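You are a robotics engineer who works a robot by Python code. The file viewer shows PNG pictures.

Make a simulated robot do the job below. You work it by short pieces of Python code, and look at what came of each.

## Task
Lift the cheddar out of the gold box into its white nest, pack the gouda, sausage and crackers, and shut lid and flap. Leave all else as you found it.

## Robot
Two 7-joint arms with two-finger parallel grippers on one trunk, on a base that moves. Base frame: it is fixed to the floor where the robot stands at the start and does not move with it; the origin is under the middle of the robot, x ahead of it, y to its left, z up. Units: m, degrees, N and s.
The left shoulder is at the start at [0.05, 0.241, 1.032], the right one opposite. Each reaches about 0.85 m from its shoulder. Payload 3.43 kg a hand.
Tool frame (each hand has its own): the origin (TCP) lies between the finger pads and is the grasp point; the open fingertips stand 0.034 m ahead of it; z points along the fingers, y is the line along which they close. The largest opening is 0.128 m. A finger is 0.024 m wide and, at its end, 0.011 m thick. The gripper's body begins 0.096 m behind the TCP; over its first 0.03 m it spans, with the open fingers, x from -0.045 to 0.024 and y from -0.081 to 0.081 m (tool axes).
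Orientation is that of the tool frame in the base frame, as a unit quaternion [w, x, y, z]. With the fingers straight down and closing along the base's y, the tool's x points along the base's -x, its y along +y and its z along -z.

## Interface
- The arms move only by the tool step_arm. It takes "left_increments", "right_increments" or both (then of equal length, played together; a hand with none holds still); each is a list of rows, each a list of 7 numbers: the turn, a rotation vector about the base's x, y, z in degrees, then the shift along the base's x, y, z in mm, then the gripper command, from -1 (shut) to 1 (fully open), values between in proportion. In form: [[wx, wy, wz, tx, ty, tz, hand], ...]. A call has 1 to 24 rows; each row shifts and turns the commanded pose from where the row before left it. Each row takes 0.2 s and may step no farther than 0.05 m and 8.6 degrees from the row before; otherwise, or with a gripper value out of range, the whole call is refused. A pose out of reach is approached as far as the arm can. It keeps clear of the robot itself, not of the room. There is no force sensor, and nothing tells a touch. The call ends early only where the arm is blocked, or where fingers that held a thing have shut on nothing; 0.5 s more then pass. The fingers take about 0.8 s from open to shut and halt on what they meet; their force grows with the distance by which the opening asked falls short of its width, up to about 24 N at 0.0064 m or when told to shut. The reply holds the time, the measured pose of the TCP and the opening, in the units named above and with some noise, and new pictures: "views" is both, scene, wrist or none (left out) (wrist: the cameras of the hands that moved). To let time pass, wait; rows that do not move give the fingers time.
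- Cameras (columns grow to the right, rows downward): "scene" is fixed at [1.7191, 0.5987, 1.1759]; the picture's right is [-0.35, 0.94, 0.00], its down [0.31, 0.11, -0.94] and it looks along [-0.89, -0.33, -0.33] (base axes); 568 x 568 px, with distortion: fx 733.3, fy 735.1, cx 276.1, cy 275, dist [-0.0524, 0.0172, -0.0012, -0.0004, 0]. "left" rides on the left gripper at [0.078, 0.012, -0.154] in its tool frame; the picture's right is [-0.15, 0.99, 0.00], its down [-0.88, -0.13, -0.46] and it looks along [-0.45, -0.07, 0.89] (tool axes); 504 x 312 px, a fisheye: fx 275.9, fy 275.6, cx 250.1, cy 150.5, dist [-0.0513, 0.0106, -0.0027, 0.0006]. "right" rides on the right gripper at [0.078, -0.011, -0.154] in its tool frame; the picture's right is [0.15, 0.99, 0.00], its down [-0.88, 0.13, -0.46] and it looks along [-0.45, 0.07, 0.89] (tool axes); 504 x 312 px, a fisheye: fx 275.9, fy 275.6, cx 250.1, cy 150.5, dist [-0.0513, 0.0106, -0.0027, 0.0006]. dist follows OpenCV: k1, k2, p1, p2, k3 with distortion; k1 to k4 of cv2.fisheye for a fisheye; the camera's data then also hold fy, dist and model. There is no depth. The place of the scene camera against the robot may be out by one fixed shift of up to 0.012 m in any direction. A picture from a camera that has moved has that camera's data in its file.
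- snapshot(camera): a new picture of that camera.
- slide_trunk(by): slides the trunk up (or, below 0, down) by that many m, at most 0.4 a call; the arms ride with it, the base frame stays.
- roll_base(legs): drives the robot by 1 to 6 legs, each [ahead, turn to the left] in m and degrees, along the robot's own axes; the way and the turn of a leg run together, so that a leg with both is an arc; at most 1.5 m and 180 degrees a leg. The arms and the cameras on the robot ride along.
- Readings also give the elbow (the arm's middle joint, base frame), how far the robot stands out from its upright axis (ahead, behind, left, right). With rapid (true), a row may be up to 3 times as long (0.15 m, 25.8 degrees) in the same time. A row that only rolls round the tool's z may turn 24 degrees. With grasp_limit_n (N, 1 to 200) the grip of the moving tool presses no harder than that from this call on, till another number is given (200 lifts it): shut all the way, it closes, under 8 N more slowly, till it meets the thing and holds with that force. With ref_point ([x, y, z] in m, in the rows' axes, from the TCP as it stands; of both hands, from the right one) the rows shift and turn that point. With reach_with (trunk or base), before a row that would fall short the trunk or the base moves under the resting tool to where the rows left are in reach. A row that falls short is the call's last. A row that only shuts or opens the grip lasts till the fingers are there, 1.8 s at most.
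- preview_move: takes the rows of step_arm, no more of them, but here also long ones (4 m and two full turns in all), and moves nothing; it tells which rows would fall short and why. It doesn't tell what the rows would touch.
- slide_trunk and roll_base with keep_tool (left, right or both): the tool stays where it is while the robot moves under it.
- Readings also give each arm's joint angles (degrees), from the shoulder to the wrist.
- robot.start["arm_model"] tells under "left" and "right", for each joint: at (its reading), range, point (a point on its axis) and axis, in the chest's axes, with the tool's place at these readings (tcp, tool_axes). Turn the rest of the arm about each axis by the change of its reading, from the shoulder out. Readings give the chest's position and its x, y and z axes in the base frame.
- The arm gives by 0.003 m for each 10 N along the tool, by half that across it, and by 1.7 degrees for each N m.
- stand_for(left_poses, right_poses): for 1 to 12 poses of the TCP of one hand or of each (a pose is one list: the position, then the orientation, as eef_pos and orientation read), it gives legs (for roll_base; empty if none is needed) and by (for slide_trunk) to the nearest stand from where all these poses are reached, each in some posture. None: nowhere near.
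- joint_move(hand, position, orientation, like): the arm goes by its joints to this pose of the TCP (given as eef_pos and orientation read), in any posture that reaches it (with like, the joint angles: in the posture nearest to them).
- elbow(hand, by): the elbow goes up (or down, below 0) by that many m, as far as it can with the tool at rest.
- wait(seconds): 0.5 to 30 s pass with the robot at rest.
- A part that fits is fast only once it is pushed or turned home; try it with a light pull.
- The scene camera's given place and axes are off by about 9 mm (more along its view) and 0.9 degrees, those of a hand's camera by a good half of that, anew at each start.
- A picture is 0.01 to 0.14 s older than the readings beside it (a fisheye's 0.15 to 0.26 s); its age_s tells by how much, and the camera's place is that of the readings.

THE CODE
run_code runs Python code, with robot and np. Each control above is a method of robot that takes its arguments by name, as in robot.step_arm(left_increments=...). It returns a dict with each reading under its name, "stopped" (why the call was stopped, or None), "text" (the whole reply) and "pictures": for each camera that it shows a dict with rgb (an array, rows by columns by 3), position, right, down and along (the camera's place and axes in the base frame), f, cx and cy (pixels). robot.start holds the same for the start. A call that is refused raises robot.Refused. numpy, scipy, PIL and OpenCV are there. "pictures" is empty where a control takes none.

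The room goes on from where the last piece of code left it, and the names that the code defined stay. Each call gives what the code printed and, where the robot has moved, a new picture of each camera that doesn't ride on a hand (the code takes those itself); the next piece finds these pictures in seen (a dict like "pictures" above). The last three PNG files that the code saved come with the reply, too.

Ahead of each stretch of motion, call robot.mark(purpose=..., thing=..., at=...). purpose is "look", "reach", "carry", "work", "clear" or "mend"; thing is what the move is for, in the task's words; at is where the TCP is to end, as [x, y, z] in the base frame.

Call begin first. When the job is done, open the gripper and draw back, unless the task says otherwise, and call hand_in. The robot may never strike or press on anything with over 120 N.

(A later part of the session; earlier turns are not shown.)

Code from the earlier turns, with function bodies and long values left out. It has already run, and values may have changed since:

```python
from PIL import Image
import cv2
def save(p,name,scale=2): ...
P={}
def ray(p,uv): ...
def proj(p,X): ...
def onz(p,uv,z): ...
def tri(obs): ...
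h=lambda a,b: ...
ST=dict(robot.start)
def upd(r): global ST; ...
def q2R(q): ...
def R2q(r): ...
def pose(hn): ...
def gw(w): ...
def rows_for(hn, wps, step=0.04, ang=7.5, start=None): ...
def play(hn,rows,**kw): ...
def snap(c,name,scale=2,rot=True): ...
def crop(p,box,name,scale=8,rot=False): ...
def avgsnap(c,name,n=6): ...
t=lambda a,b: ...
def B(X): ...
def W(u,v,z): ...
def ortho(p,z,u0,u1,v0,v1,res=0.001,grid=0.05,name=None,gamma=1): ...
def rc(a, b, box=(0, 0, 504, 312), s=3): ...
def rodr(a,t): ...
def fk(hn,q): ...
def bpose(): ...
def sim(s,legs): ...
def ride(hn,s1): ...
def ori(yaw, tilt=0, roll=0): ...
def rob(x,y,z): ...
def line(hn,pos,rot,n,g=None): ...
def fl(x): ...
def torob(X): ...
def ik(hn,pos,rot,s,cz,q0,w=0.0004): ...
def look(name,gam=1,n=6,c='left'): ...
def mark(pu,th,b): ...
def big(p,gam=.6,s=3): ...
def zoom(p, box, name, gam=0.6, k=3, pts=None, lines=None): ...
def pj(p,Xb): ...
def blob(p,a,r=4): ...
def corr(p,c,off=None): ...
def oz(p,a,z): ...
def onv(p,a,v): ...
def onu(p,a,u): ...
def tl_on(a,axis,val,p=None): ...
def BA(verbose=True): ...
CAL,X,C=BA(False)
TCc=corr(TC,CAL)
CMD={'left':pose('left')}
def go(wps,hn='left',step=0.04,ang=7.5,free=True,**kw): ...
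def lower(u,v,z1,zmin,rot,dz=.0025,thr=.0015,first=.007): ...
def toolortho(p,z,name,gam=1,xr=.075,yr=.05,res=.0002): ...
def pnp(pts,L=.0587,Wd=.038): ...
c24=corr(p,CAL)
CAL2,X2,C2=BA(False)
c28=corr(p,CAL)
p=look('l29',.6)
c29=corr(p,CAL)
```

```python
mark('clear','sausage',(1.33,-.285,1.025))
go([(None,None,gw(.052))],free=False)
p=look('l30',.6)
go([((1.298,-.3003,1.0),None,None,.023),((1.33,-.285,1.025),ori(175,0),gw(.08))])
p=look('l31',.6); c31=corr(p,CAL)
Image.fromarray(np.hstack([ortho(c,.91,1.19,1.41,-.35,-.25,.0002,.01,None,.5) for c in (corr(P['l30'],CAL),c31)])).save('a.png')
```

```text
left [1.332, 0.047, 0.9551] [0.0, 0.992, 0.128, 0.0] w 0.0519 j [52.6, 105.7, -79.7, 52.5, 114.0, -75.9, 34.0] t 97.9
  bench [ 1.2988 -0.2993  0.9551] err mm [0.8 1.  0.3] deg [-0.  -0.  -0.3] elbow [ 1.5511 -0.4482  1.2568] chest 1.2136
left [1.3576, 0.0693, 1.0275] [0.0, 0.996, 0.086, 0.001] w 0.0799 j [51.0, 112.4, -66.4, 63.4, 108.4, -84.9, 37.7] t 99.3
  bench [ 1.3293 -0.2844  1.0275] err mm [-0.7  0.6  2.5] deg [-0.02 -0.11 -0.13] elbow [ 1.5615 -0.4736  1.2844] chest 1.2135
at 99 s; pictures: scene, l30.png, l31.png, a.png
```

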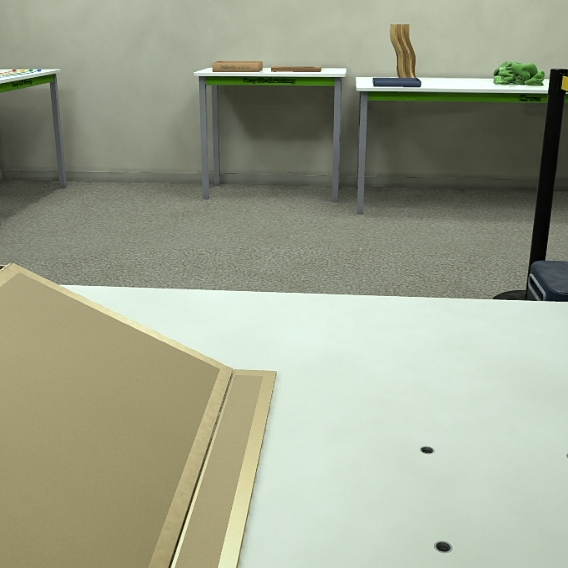

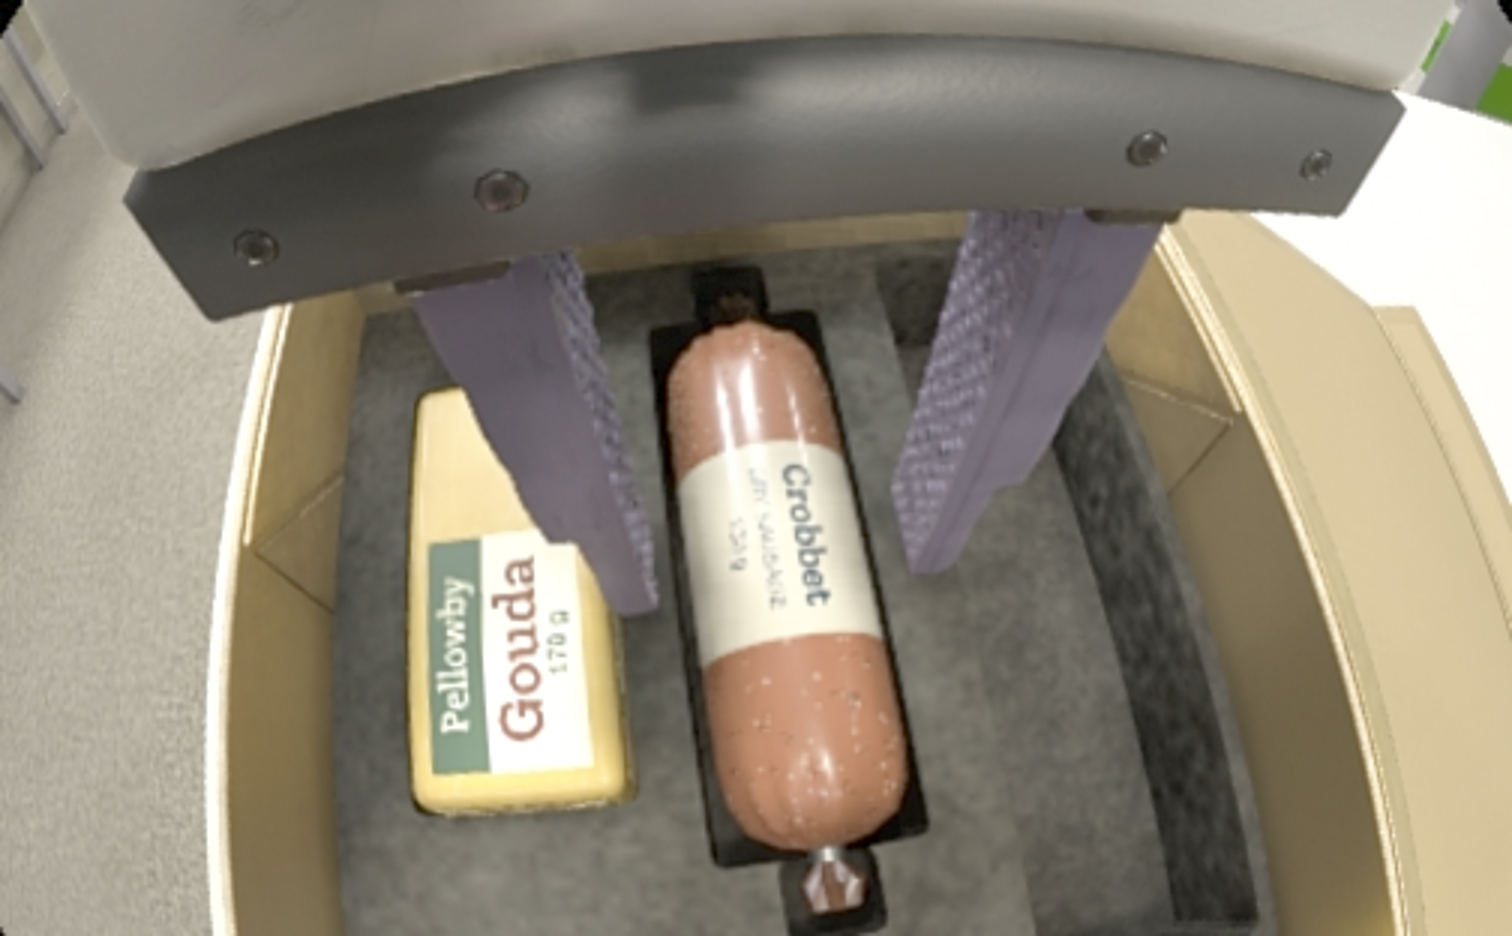

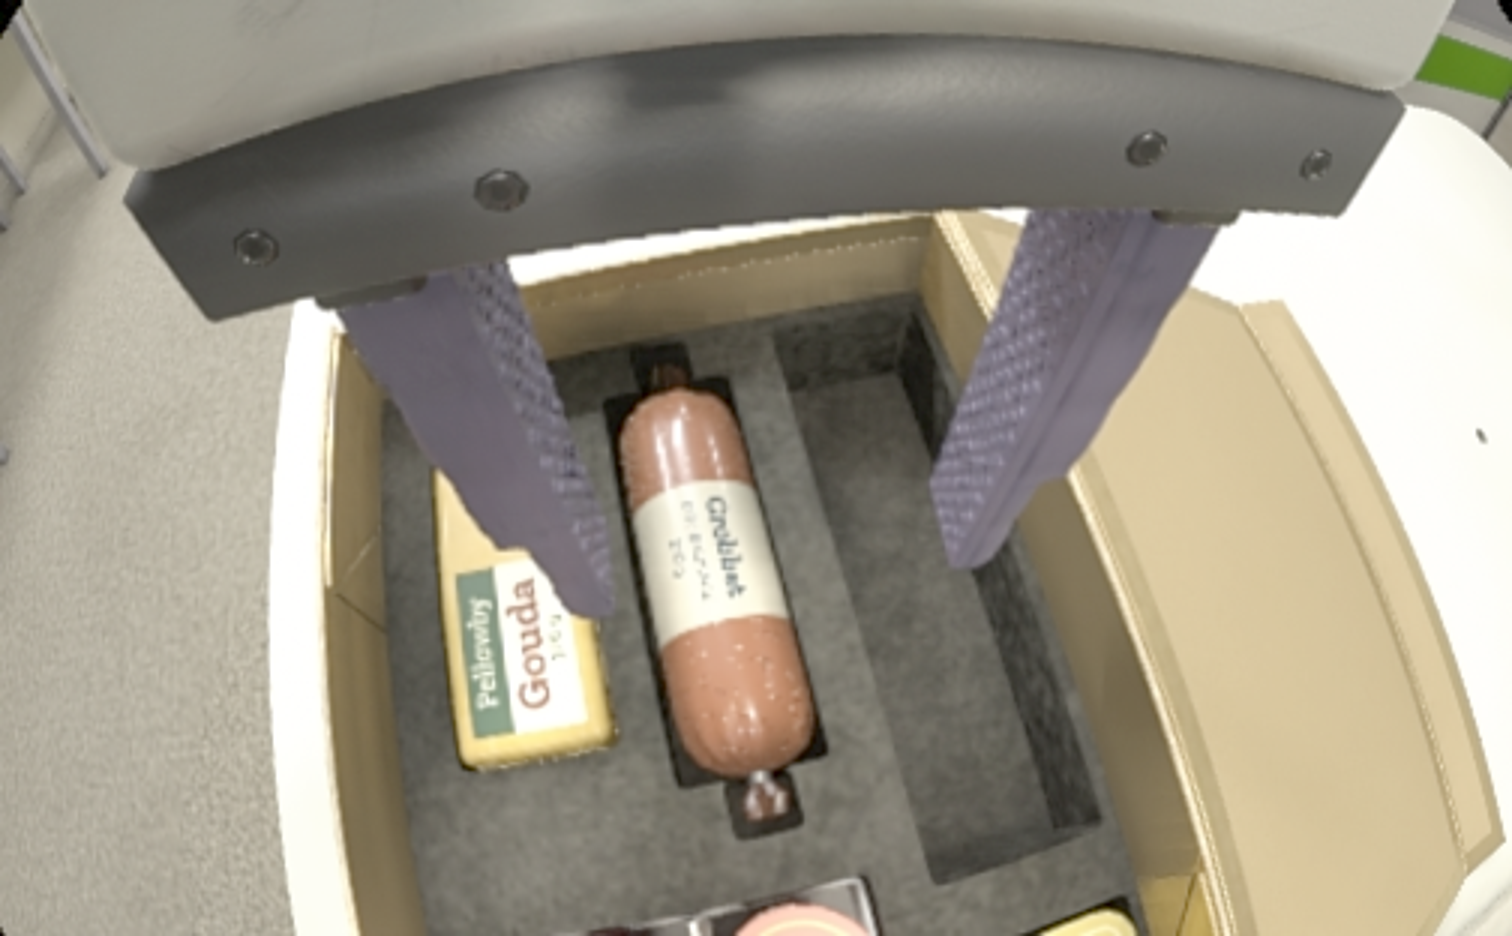

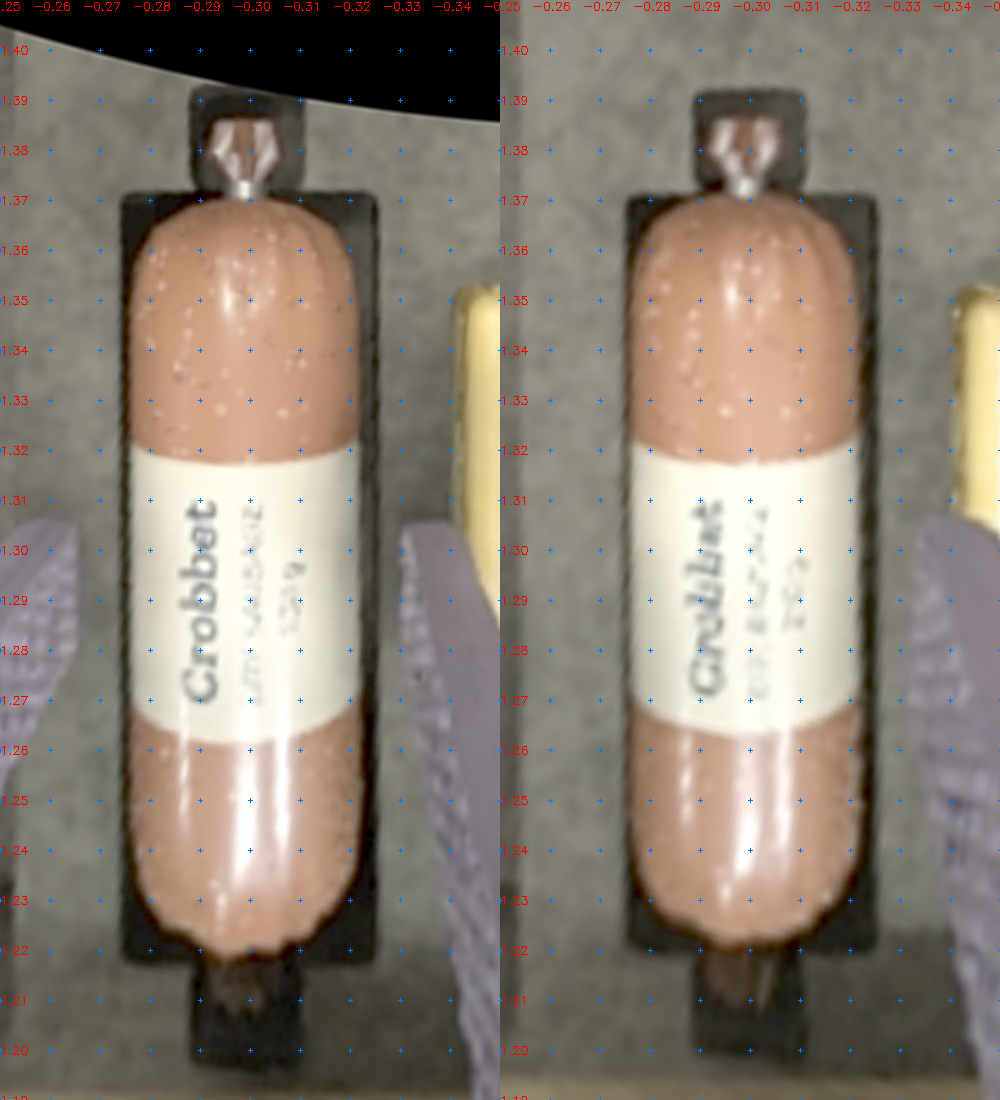

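```python
c29=corr(P['l29'],CAL)
zoom(P['l29'],(1050,380,1450,760),'a.png',.8,3)
zoom(P['l8'],(730,300,1030,680),'b.png',.8,3)
Image.fromarray(np.hstack([ortho(c,.9203,1.19,1.44,-.27,-.18,.00025,.01,None,.45) for c in (C2['l8'],c31,c29,C2['l12'])])).save('c.png')
```

```text
at 99 s; pictures: a.png, b.png, c.png
```

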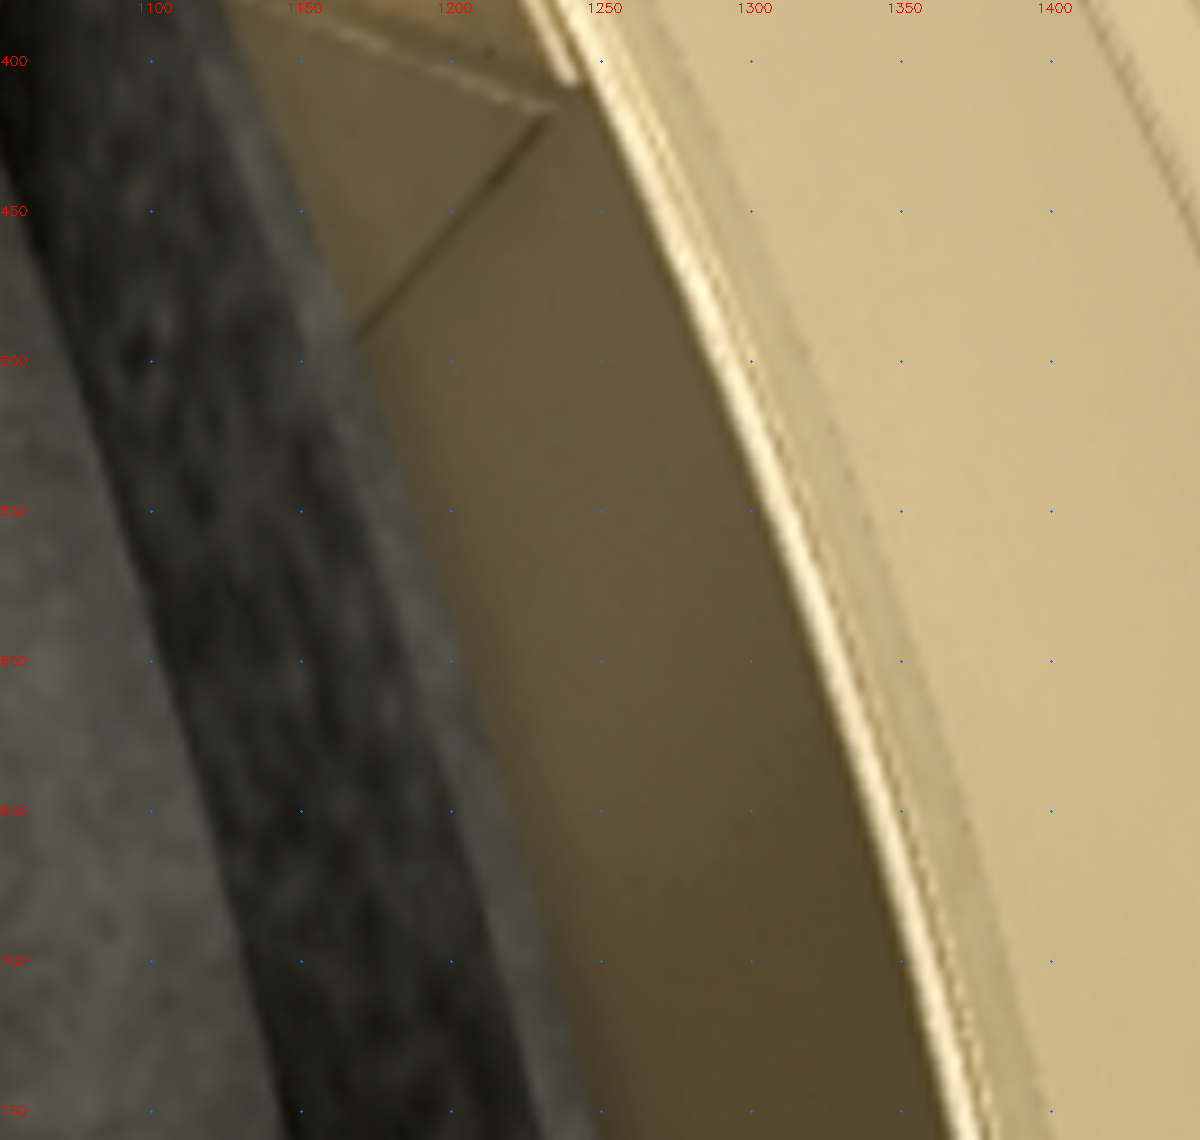

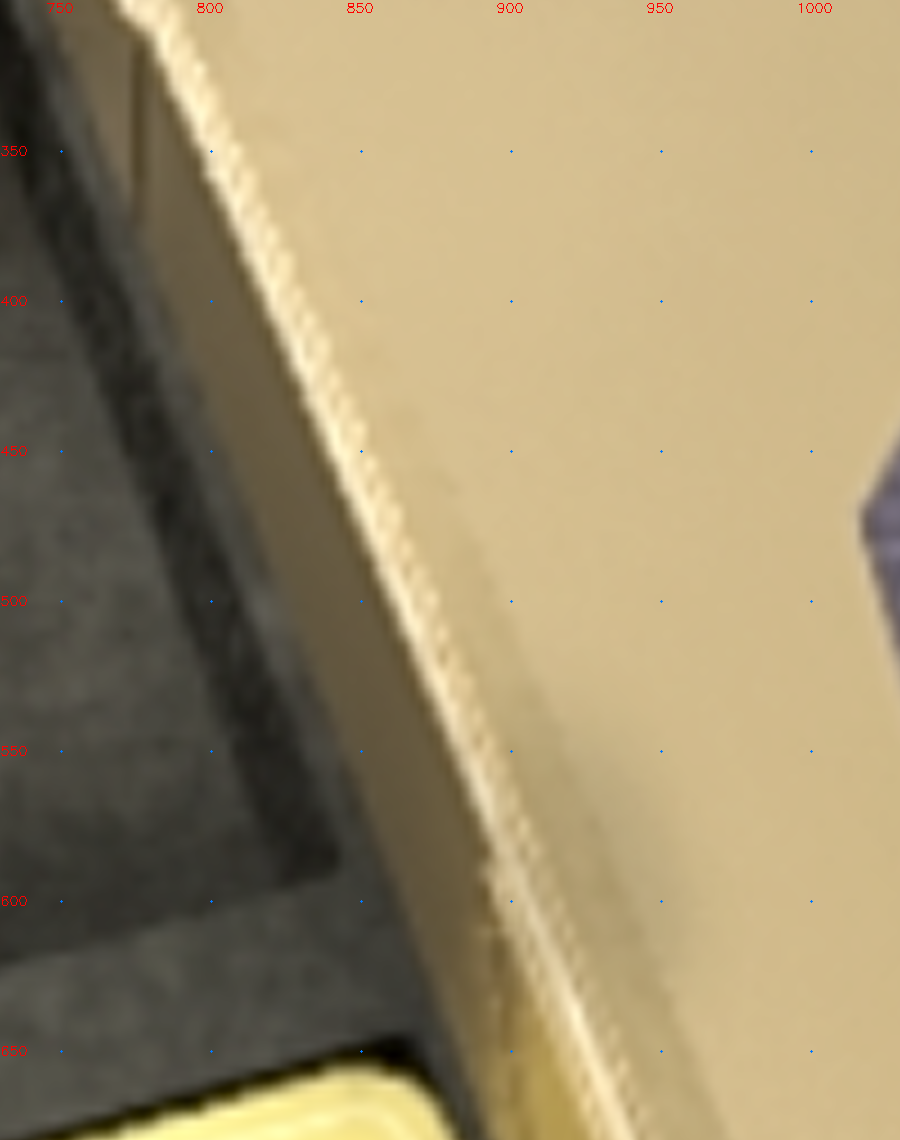

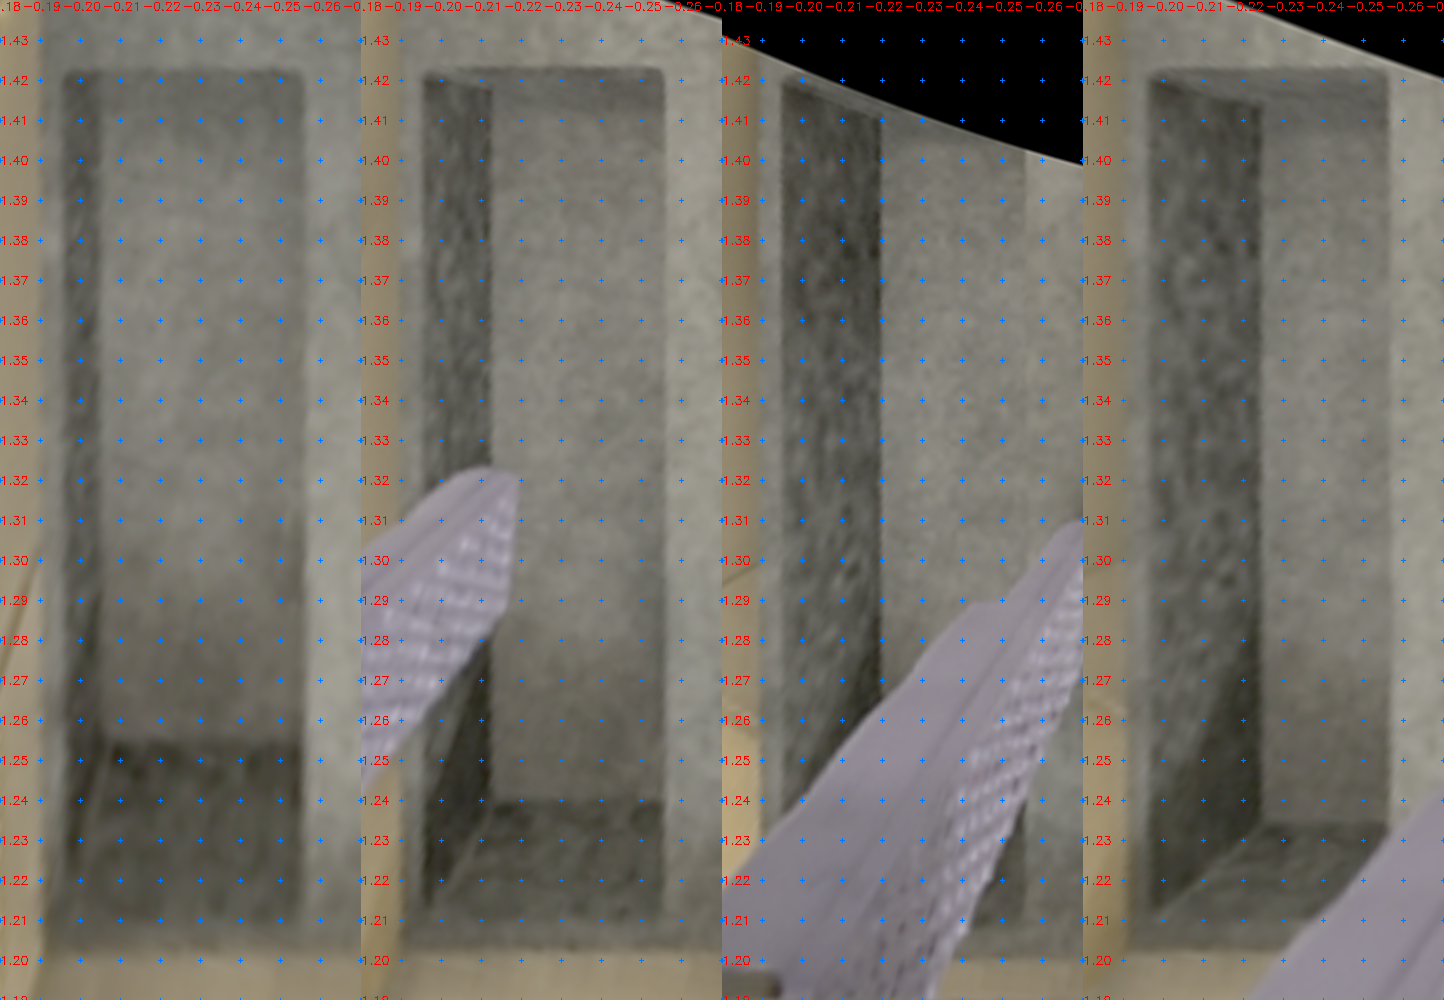

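```python
c8=C2['l8']; c29b=corr(P['l29'],CAL2); c10=C2['l10']
Y,e=tri([(c8,rc(774,310)),(c29b,rc(1237,408)),(c10,rc(1416,410))]);print('gusset',B(Y),e)
for z in (.962,.965,.968):
    print(z,[oz(c8,a,z)[:2] for a in [(820,400),(850,470),(883,550)]],[oz(c29b,a,z)[:2] for a in [(1270,452),(1308,550),(1340,652)]])
print('floor',onv(c29b,(1120,655),-.195),onv(c31,(1055,826),-.1955),onu(c31,(850,382),1.2115))
mark('reach','crackers',(1.6325,-.037,.9495))
go([((1.62,-.05,1.02),ori(93,0),gw(.068)),((1.6325,-.037,.99),ori(89.7,0),None,.02)],ang=8)
p=look('l32',.8); c32=corr(p,CAL)
ortho(c32,.9235,1.59,1.68,-.16,.10,.0002,.01,'a.png',.7);
```

```text
gusset [ 1.2997 -0.1896  0.9645] [np.float64(1.0), np.float64(1.5), np.float64(1.2)]
0.962 [array([ 1.3549, -0.1862]), array([ 1.3913, -0.1861]), array([ 1.4285, -0.1861])] [array([ 1.3102, -0.1835]), array([ 1.3358, -0.1834]), array([ 1.3609, -0.1838])]
0.965 [array([ 1.3571, -0.1871]), array([ 1.3931, -0.187 ]), array([ 1.4298, -0.187 ])] [array([ 1.3115, -0.1862]), array([ 1.3366, -0.1862]), array([ 1.3611, -0.1865])]
0.968 [array([ 1.3593, -0.188 ]), array([ 1.3949, -0.1879]), array([ 1.4312, -0.1879])] [array([ 1.3128, -0.1889]), array([ 1.3374, -0.1889]), array([ 1.3614, -0.1893])]
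floor [ 1.3319 -0.195   0.8731] [ 1.4195 -0.1955  0.8756] [ 1.2115 -0.2182  0.8735]
left [1.5871, 0.3881, 0.9903] [0.003, 0.791, -0.611, 0.002] w 0.068 j [54.4, 76.1, -46.2, 99.1, 83.4, -100.6, 18.7] t 102.3
  bench [ 1.6335 -0.0359  0.9903] err mm [1.  1.1 0.3] deg [-0.39  0.13 -0.07] elbow [ 1.5545 -0.3203  1.1745] chest 1.2158
at 102 s; pictures: scene, l32.png, a.png
```

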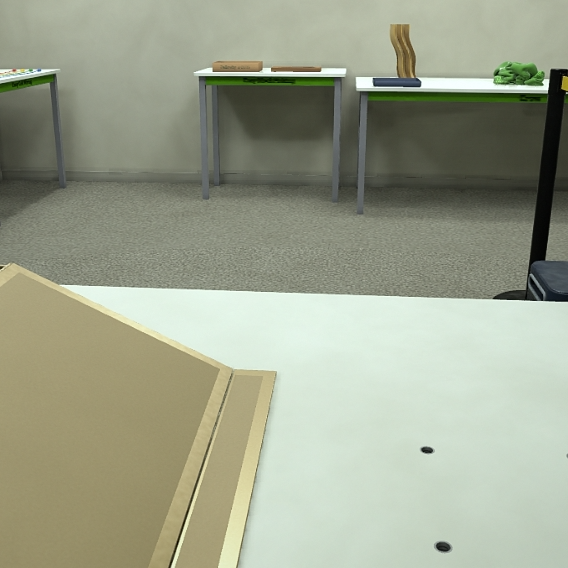

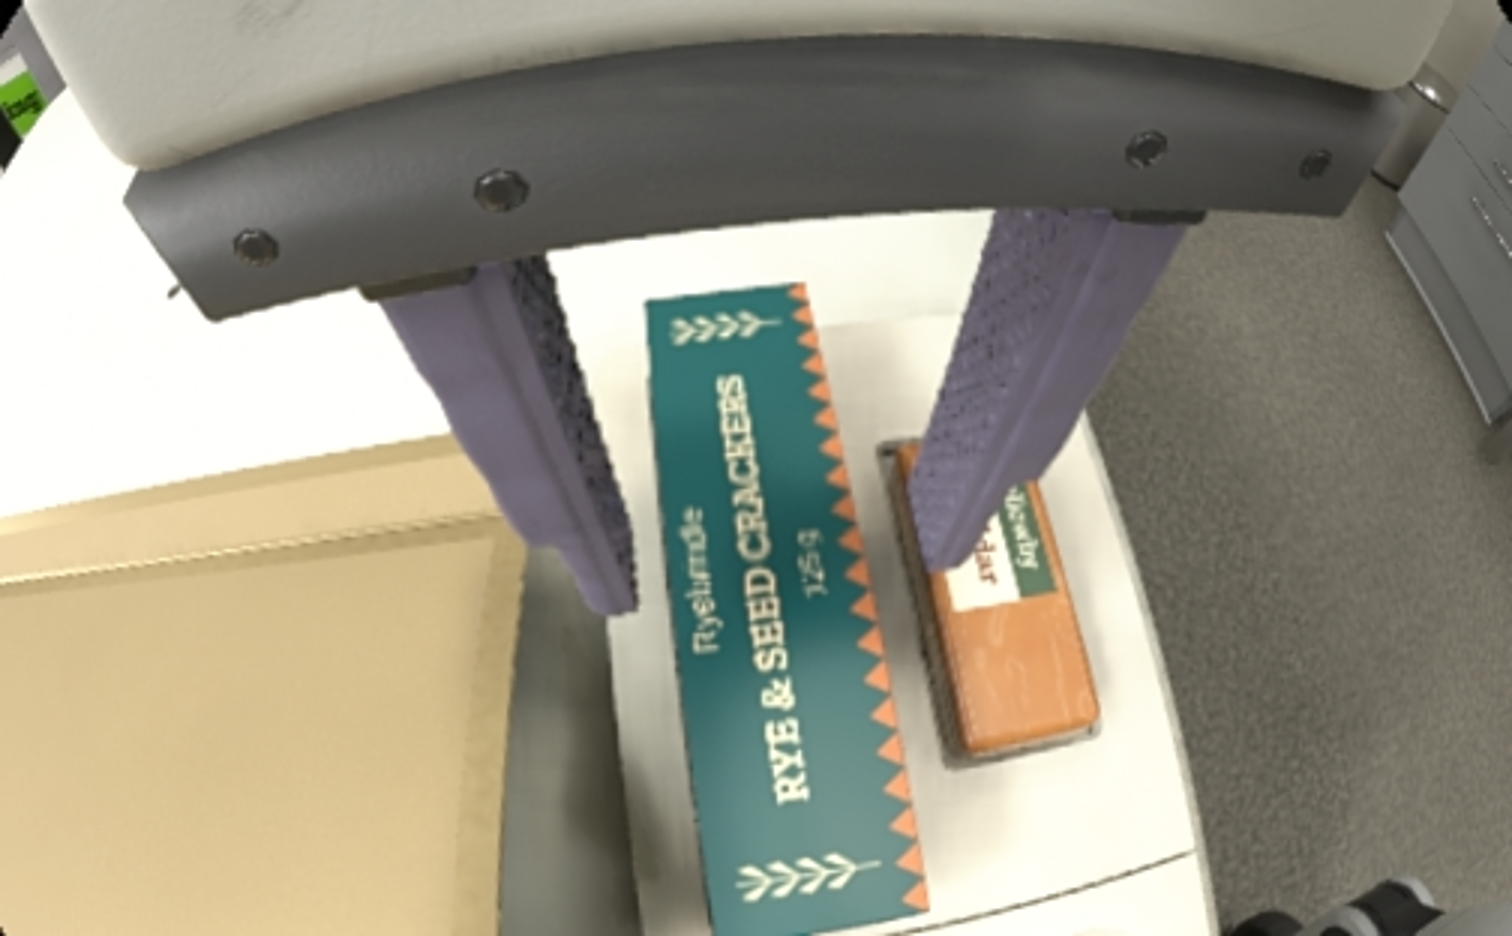

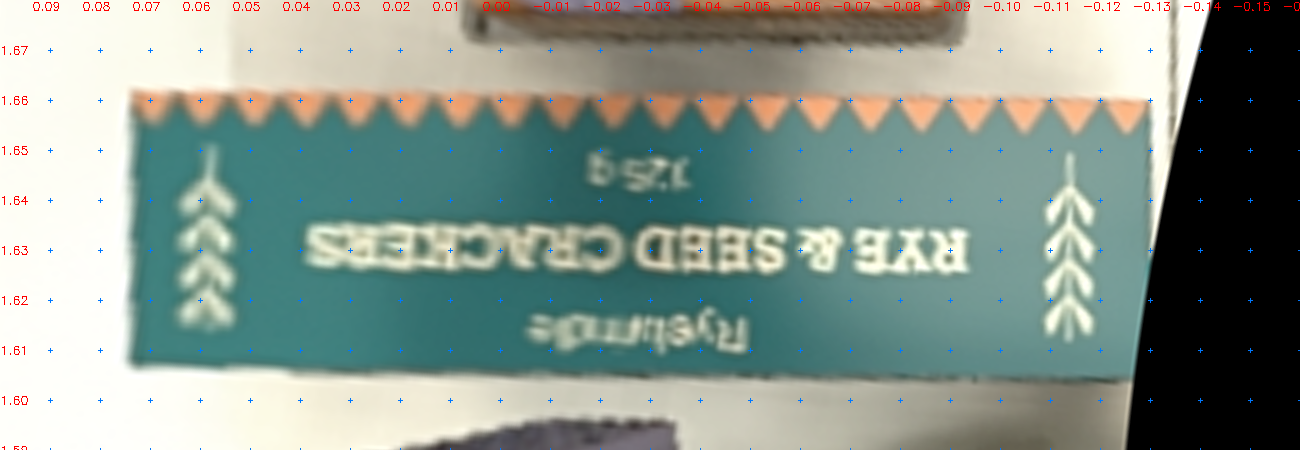

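```python
cs={k:corr(P[k],CAL2) for k in ['l16','l25','l26','l27','l32','l14']}
def shift(a,b):
    ga=cv2.GaussianBlur(a[...,0].astype(np.float32),(0,0),2); gb=cv2.GaussianBlur(b[...,0].astype(np.float32),(0,0),2); m=20
    r=cv2.matchTemplate(gb,ga[m:-m,m:-m],cv2.TM_CCOEFF_NORMED); y,x=np.unravel_index(r.argmax(),r.shape); return -(y-m)*.3,-(x-m)*.3,round(float(r.max()),2)
for z in (.920,.9235):
    o={k:ortho(c,z,1.604,1.661,-.06,.045,.0003,0) for k,c in cs.items()}
    print(z,{k:np.round(shift(o['l32'],o[k]),2).tolist() for k in o})
print({k:B(c['position']) for k,c in cs.items()})
```

```text
0.92 {'l16': [-2.1, -3.0, 0.81], 'l25': [-1.8, -1.5, 0.95], 'l26': [-4.8, 0.3, 0.94], 'l27': [-1.8, -1.5, 0.95], 'l32': [0.0, 0.0, 1.0], 'l14': [-2.4, -1.2, 0.94]}
0.9235 {'l16': [-0.6, -2.7, 0.81], 'l25': [0.0, -2.7, 0.95], 'l26': [-1.8, -2.4, 0.95], 'l27': [-0.3, -2.4, 0.95], 'l32': [0.0, 0.0, 1.0], 'l14': [-0.9, -1.5, 0.94]}
{'l16': array([ 1.7039, -0.105 ,  1.1727]), 'l25': array([ 1.742 , -0.1907,  1.1494]), 'l26': array([ 1.7434, -0.1934,  1.068 ]), 'l27': array([ 1.7386, -0.1986,  1.1864]), 'l32': array([ 1.6188, -0.1087,  1.141 ]), 'l14': array([ 1.694 , -0.1048,  1.087 ])}
at 102 s; pictures: none, as the robot has not moved
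```

```python
go([((1.6326,-.037,.9495),ori(89.6,0),None,.014)])
go([(None,None,-1)],free=False)
assert .052<ST['left_grip_width']<.06
p=look('l33',.8)
mark('carry','crackers',(1.324,-.229,.956))
go([((1.6326,-.037,.972),None,None,.012),((1.628,-.04,1.03),ori(92,0),None,.03)])
p=look('l34',.8)
Image.fromarray(np.hstack([toolortho(P[k],.0255,None,.8,.125,.045,.00025) for k in ('l33','l34')])).save('a.png')
w=[(W(1.58,-.07,1.068),ori(105,0),None),(W(1.35,-.22,1.068),ori(176,0),None),(W(1.324,-.229,1.06),ori(180,0,-3),None)]
print(robot.preview_move(left_increments=rows_for('left',w,start=CMD['left']))['text'])
print(B(ori(180,0,-3).apply([0,0,1])))
```

```text
left [1.5869, 0.385, 0.9487] [-0.003, 0.792, -0.611, 0.002] w 0.068 j [49.1, 77.1, -47.9, 99.3, 82.4, -93.0, 18.2] t 103.4
  bench [ 1.6325 -0.0388  0.9487] err mm [-0.1 -1.8 -0.8] deg [ 0.03 -0.41  0.1 ] elbow [ 1.5546 -0.3269  1.1717] chest 1.2158
left [1.587, 0.3853, 0.949] [-0.002, 0.792, -0.611, 0.0] w 0.0554 j [49.1, 77.1, -47.8, 99.5, 82.2, -93.1, 18.3] t 104.8
  bench [ 1.6326 -0.0386  0.949 ] err mm [ 0.1 -0.9 -0.2] deg [ 0.13 -0.04  0.07] elbow [ 1.5546 -0.3269  1.1717] chest 1.2158
left [1.583, 0.3824, 1.0313] [-0.002, 0.802, -0.598, 0.0] w 0.0554 j [57.8, 76.4, -42.5, 98.8, 85.2, -106.5, 19.9] t 106.5
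  bench [ 1.628  -0.0403  1.0313] err mm [ 0.  -0.3  1.3] deg [ 0.14 -0.18 -0.42] elbow [ 1.5585 -0.323   1.1821] chest 1.2158
every row is in reach
[-0.      0.0523 -0.9986]
at 107 s; pictures: scene, l33.png, l34.png, a.png
```

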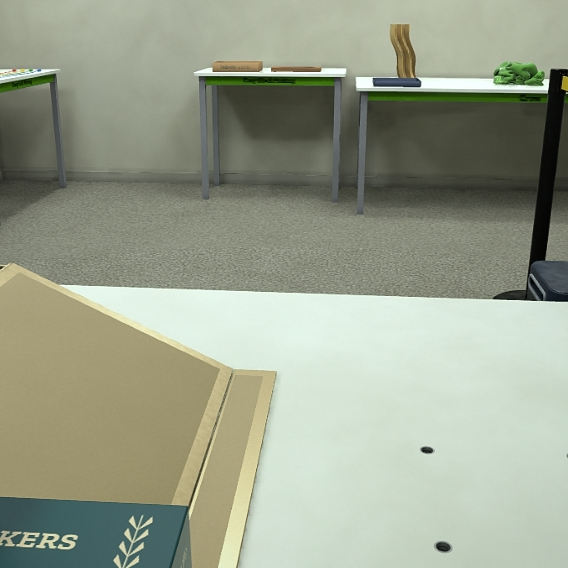

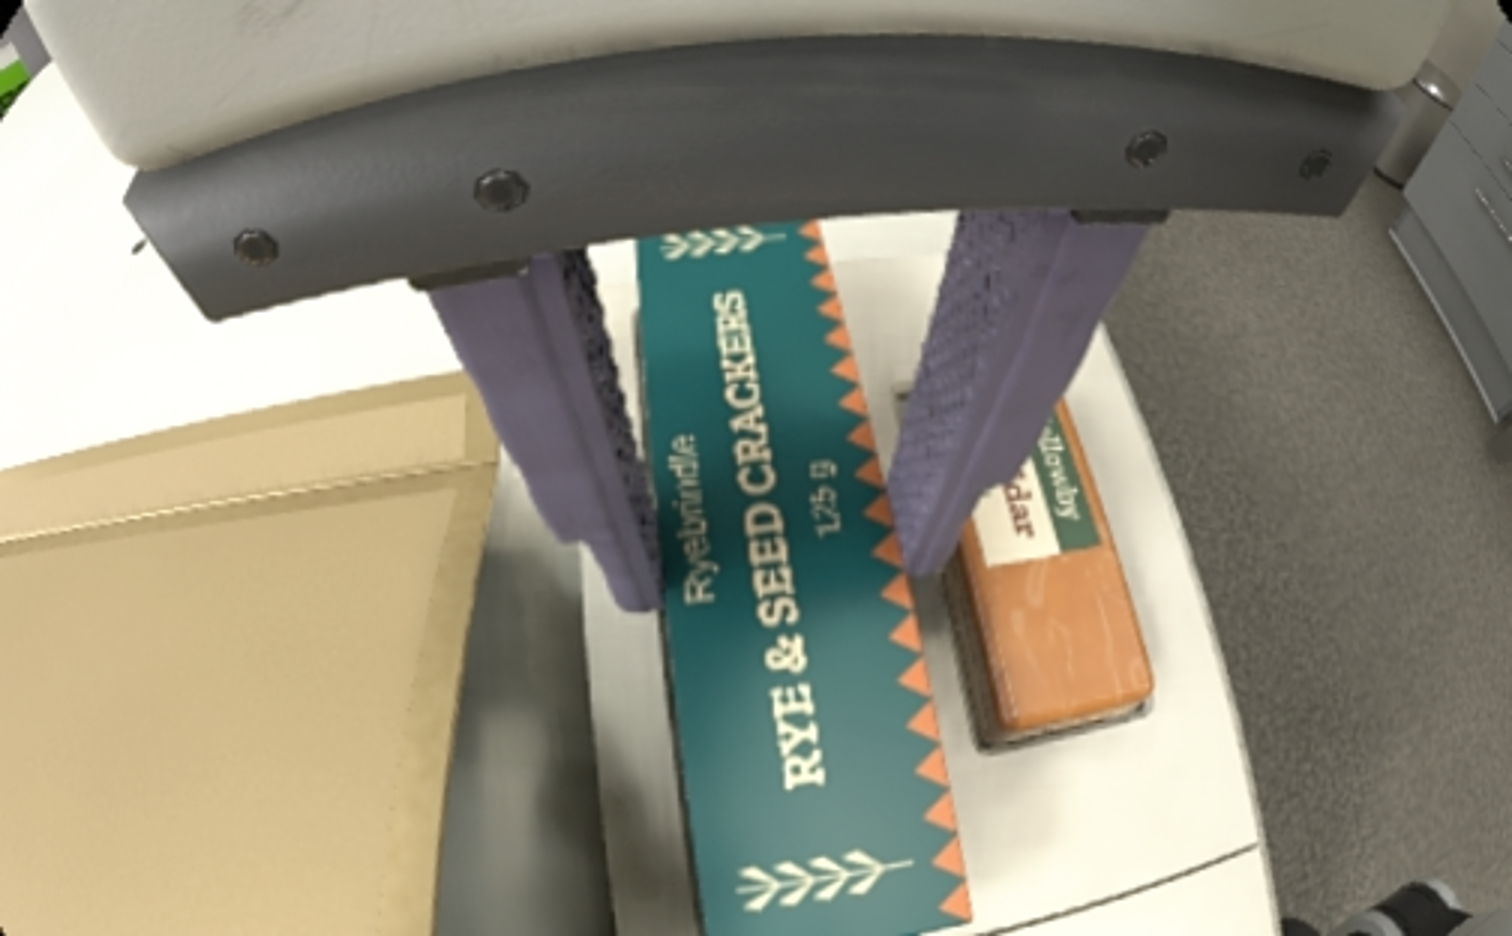

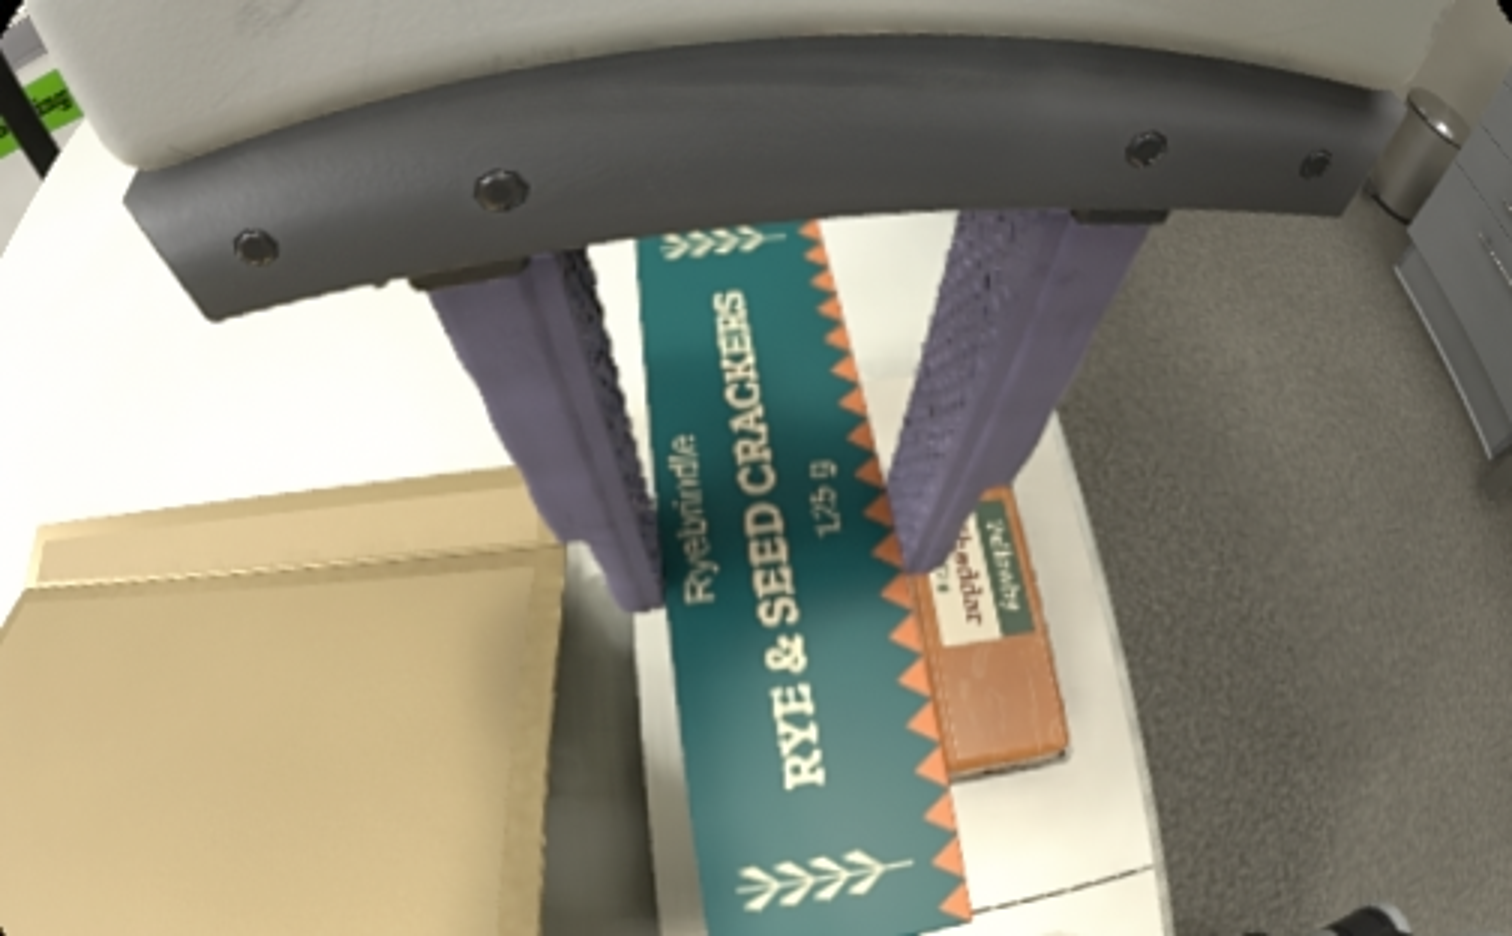

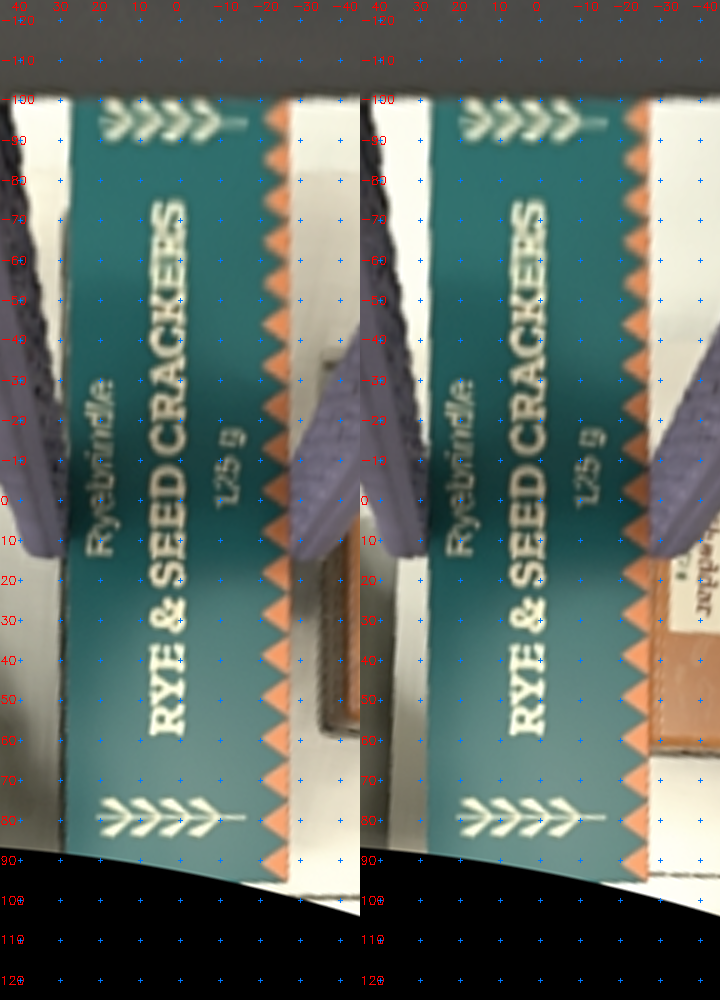

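```python
go([((1.60,-.058,1.068),ori(100,0),None),((1.35,-.22,1.068),ori(176,0),None),((1.3248,-.2315,1.06),ori(180,0,-2.5),None,.02),((1.3248,-.2296,1.009),None,None,.017)],ang=7)
p=look('l35',.6); c35=corr(p,CAL)
def showfit(c,name):
    im=ortho(c,.9203,1.19,1.45,-.34,-.16,.00025,.01,None,.45)
    M=np.array([c['right'],c['down'],c['along']]).T@np.array([TCc['right'],TCc['down'],TCc['along']]); t0=c['position']-M@TCc['position']
    pts=np.array([B(t0+M@np.array([x,y,.0835])) for x,y in [(.0955,.028),(.0955,-.028),(-.1107,-.028),(-.1107,.028)]]); print(pts)
    print('finger',B(t0+M@np.array([0,-.0387,.034])))
    cv2.polylines(im,[np.round(np.stack([(-.16-pts[:,1])/.00025,(1.45-pts[:,0])/.00025],1)).astype(np.int32)],True,(255,0,255),1)
    Image.fromarray(np.hstack([ortho(c31,.9203,1.19,1.45,-.34,-.16,.00025,.01,None,.45),im])).save(name)
showfit(c35,'a.png')
```

```text
left [1.3388, 0.1223, 1.0087] [-0.021, 0.991, 0.13, -0.005] w 0.0554 j [55.1, 103.7, -63.7, 58.5, 102.3, -85.5, 46.0] t 110.9
  bench [ 1.3248 -0.2284  1.0087] err mm [ 0.   1.2 -0.3] deg [-0.04  0.26 -0.05] elbow [ 1.5479 -0.4415  1.2544] chest 1.2153
[[ 1.4198 -0.2522  0.9254]
 [ 1.4199 -0.1963  0.9279]
 [ 1.2137 -0.1958  0.9289]
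 [ 1.2136 -0.2517  0.9264]]
finger [ 1.3247 -0.1876  0.9783]
at 111 s; pictures: scene, l35.png, a.png
```

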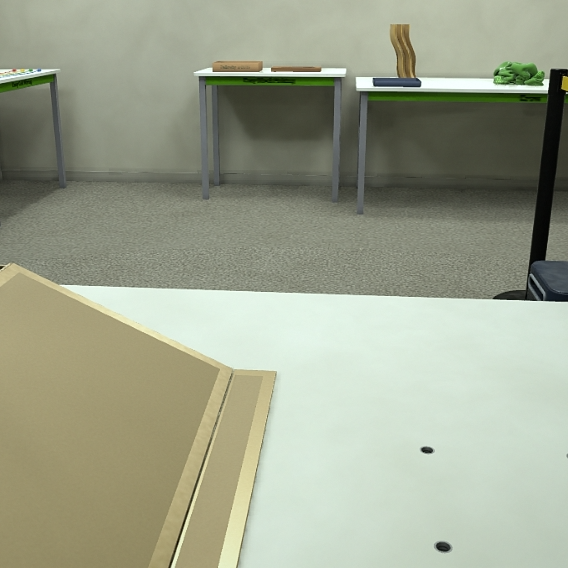

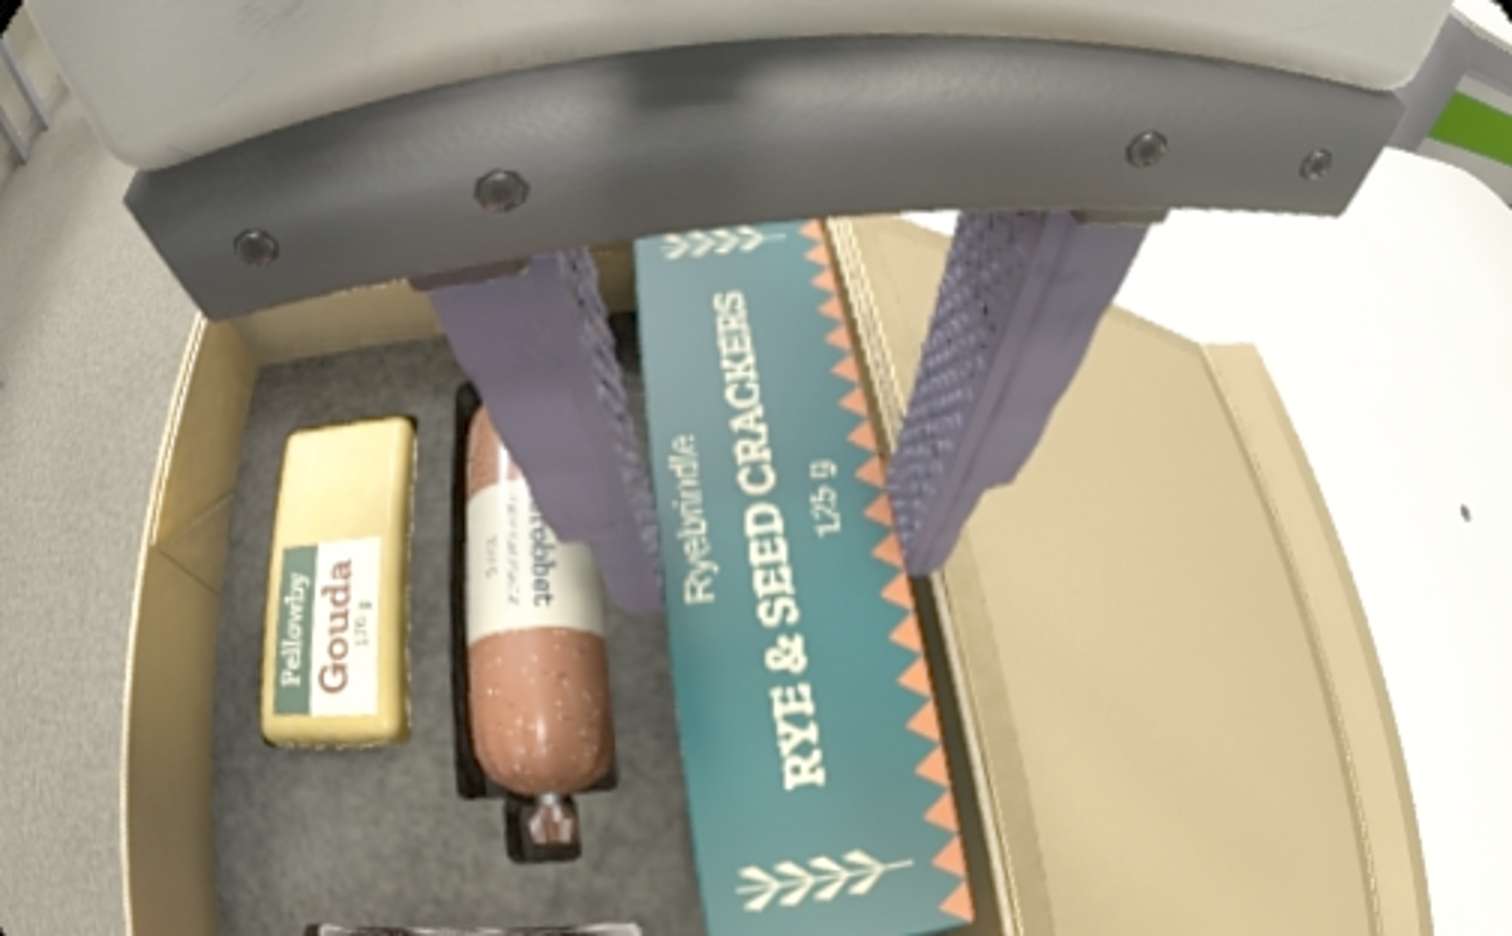

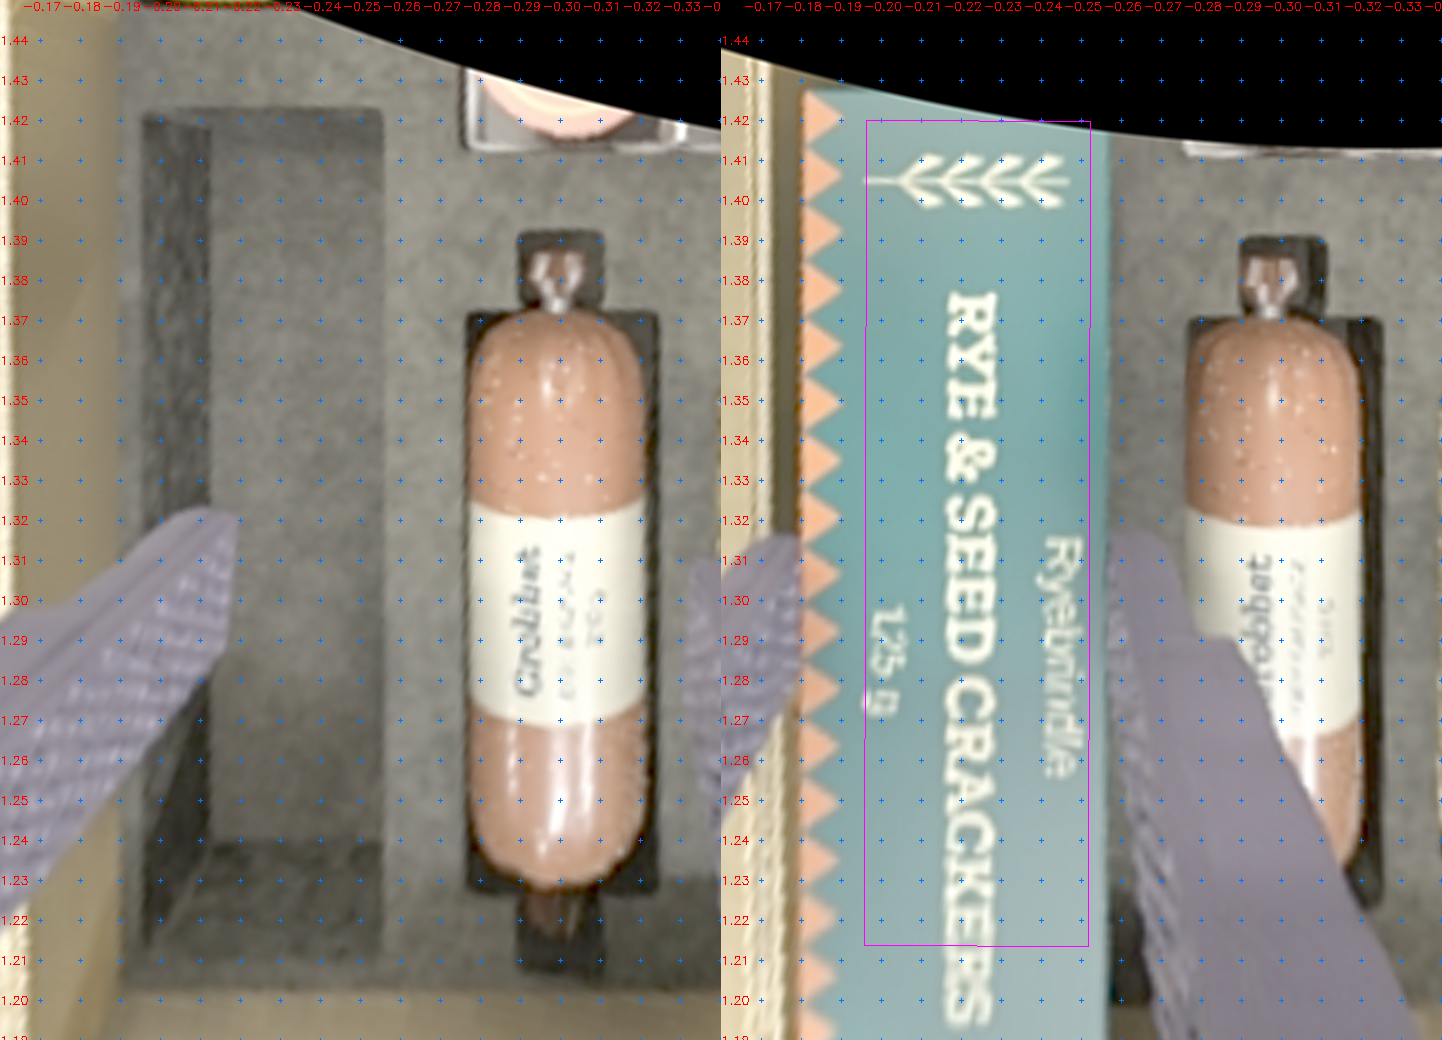

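```python
print(B(CMD['left'][0]))
go([((1.324,-.2316,1.0075),None,None),((1.324,-.2314,.993),None,None,.004)],free=False)
p=look('l36',.6); c36=corr(p,CAL); showfit(c36,'a.png')
```

```text
[ 1.3248 -0.2292  1.0089]
left [1.3411, 0.1207, 0.9928] [-0.021, 0.991, 0.13, -0.005] w 0.0554 j [55.0, 103.7, -67.1, 58.7, 104.2, -82.6, 45.5] t 112.1
  bench [ 1.3266 -0.2305  0.9928] err mm [ 2.6  0.9 -0.2] deg [-0.03  0.17 -0.03] elbow [ 1.5484 -0.4398  1.2505] chest 1.2153
[[ 1.4196 -0.255   0.9071]
 [ 1.4197 -0.1991  0.9095]
 [ 1.2135 -0.1988  0.9103]
 [ 1.2134 -0.2547  0.9079]]
finger [ 1.3244 -0.1904  0.9598]
at 112 s; pictures: scene, l36.png, a.png
```

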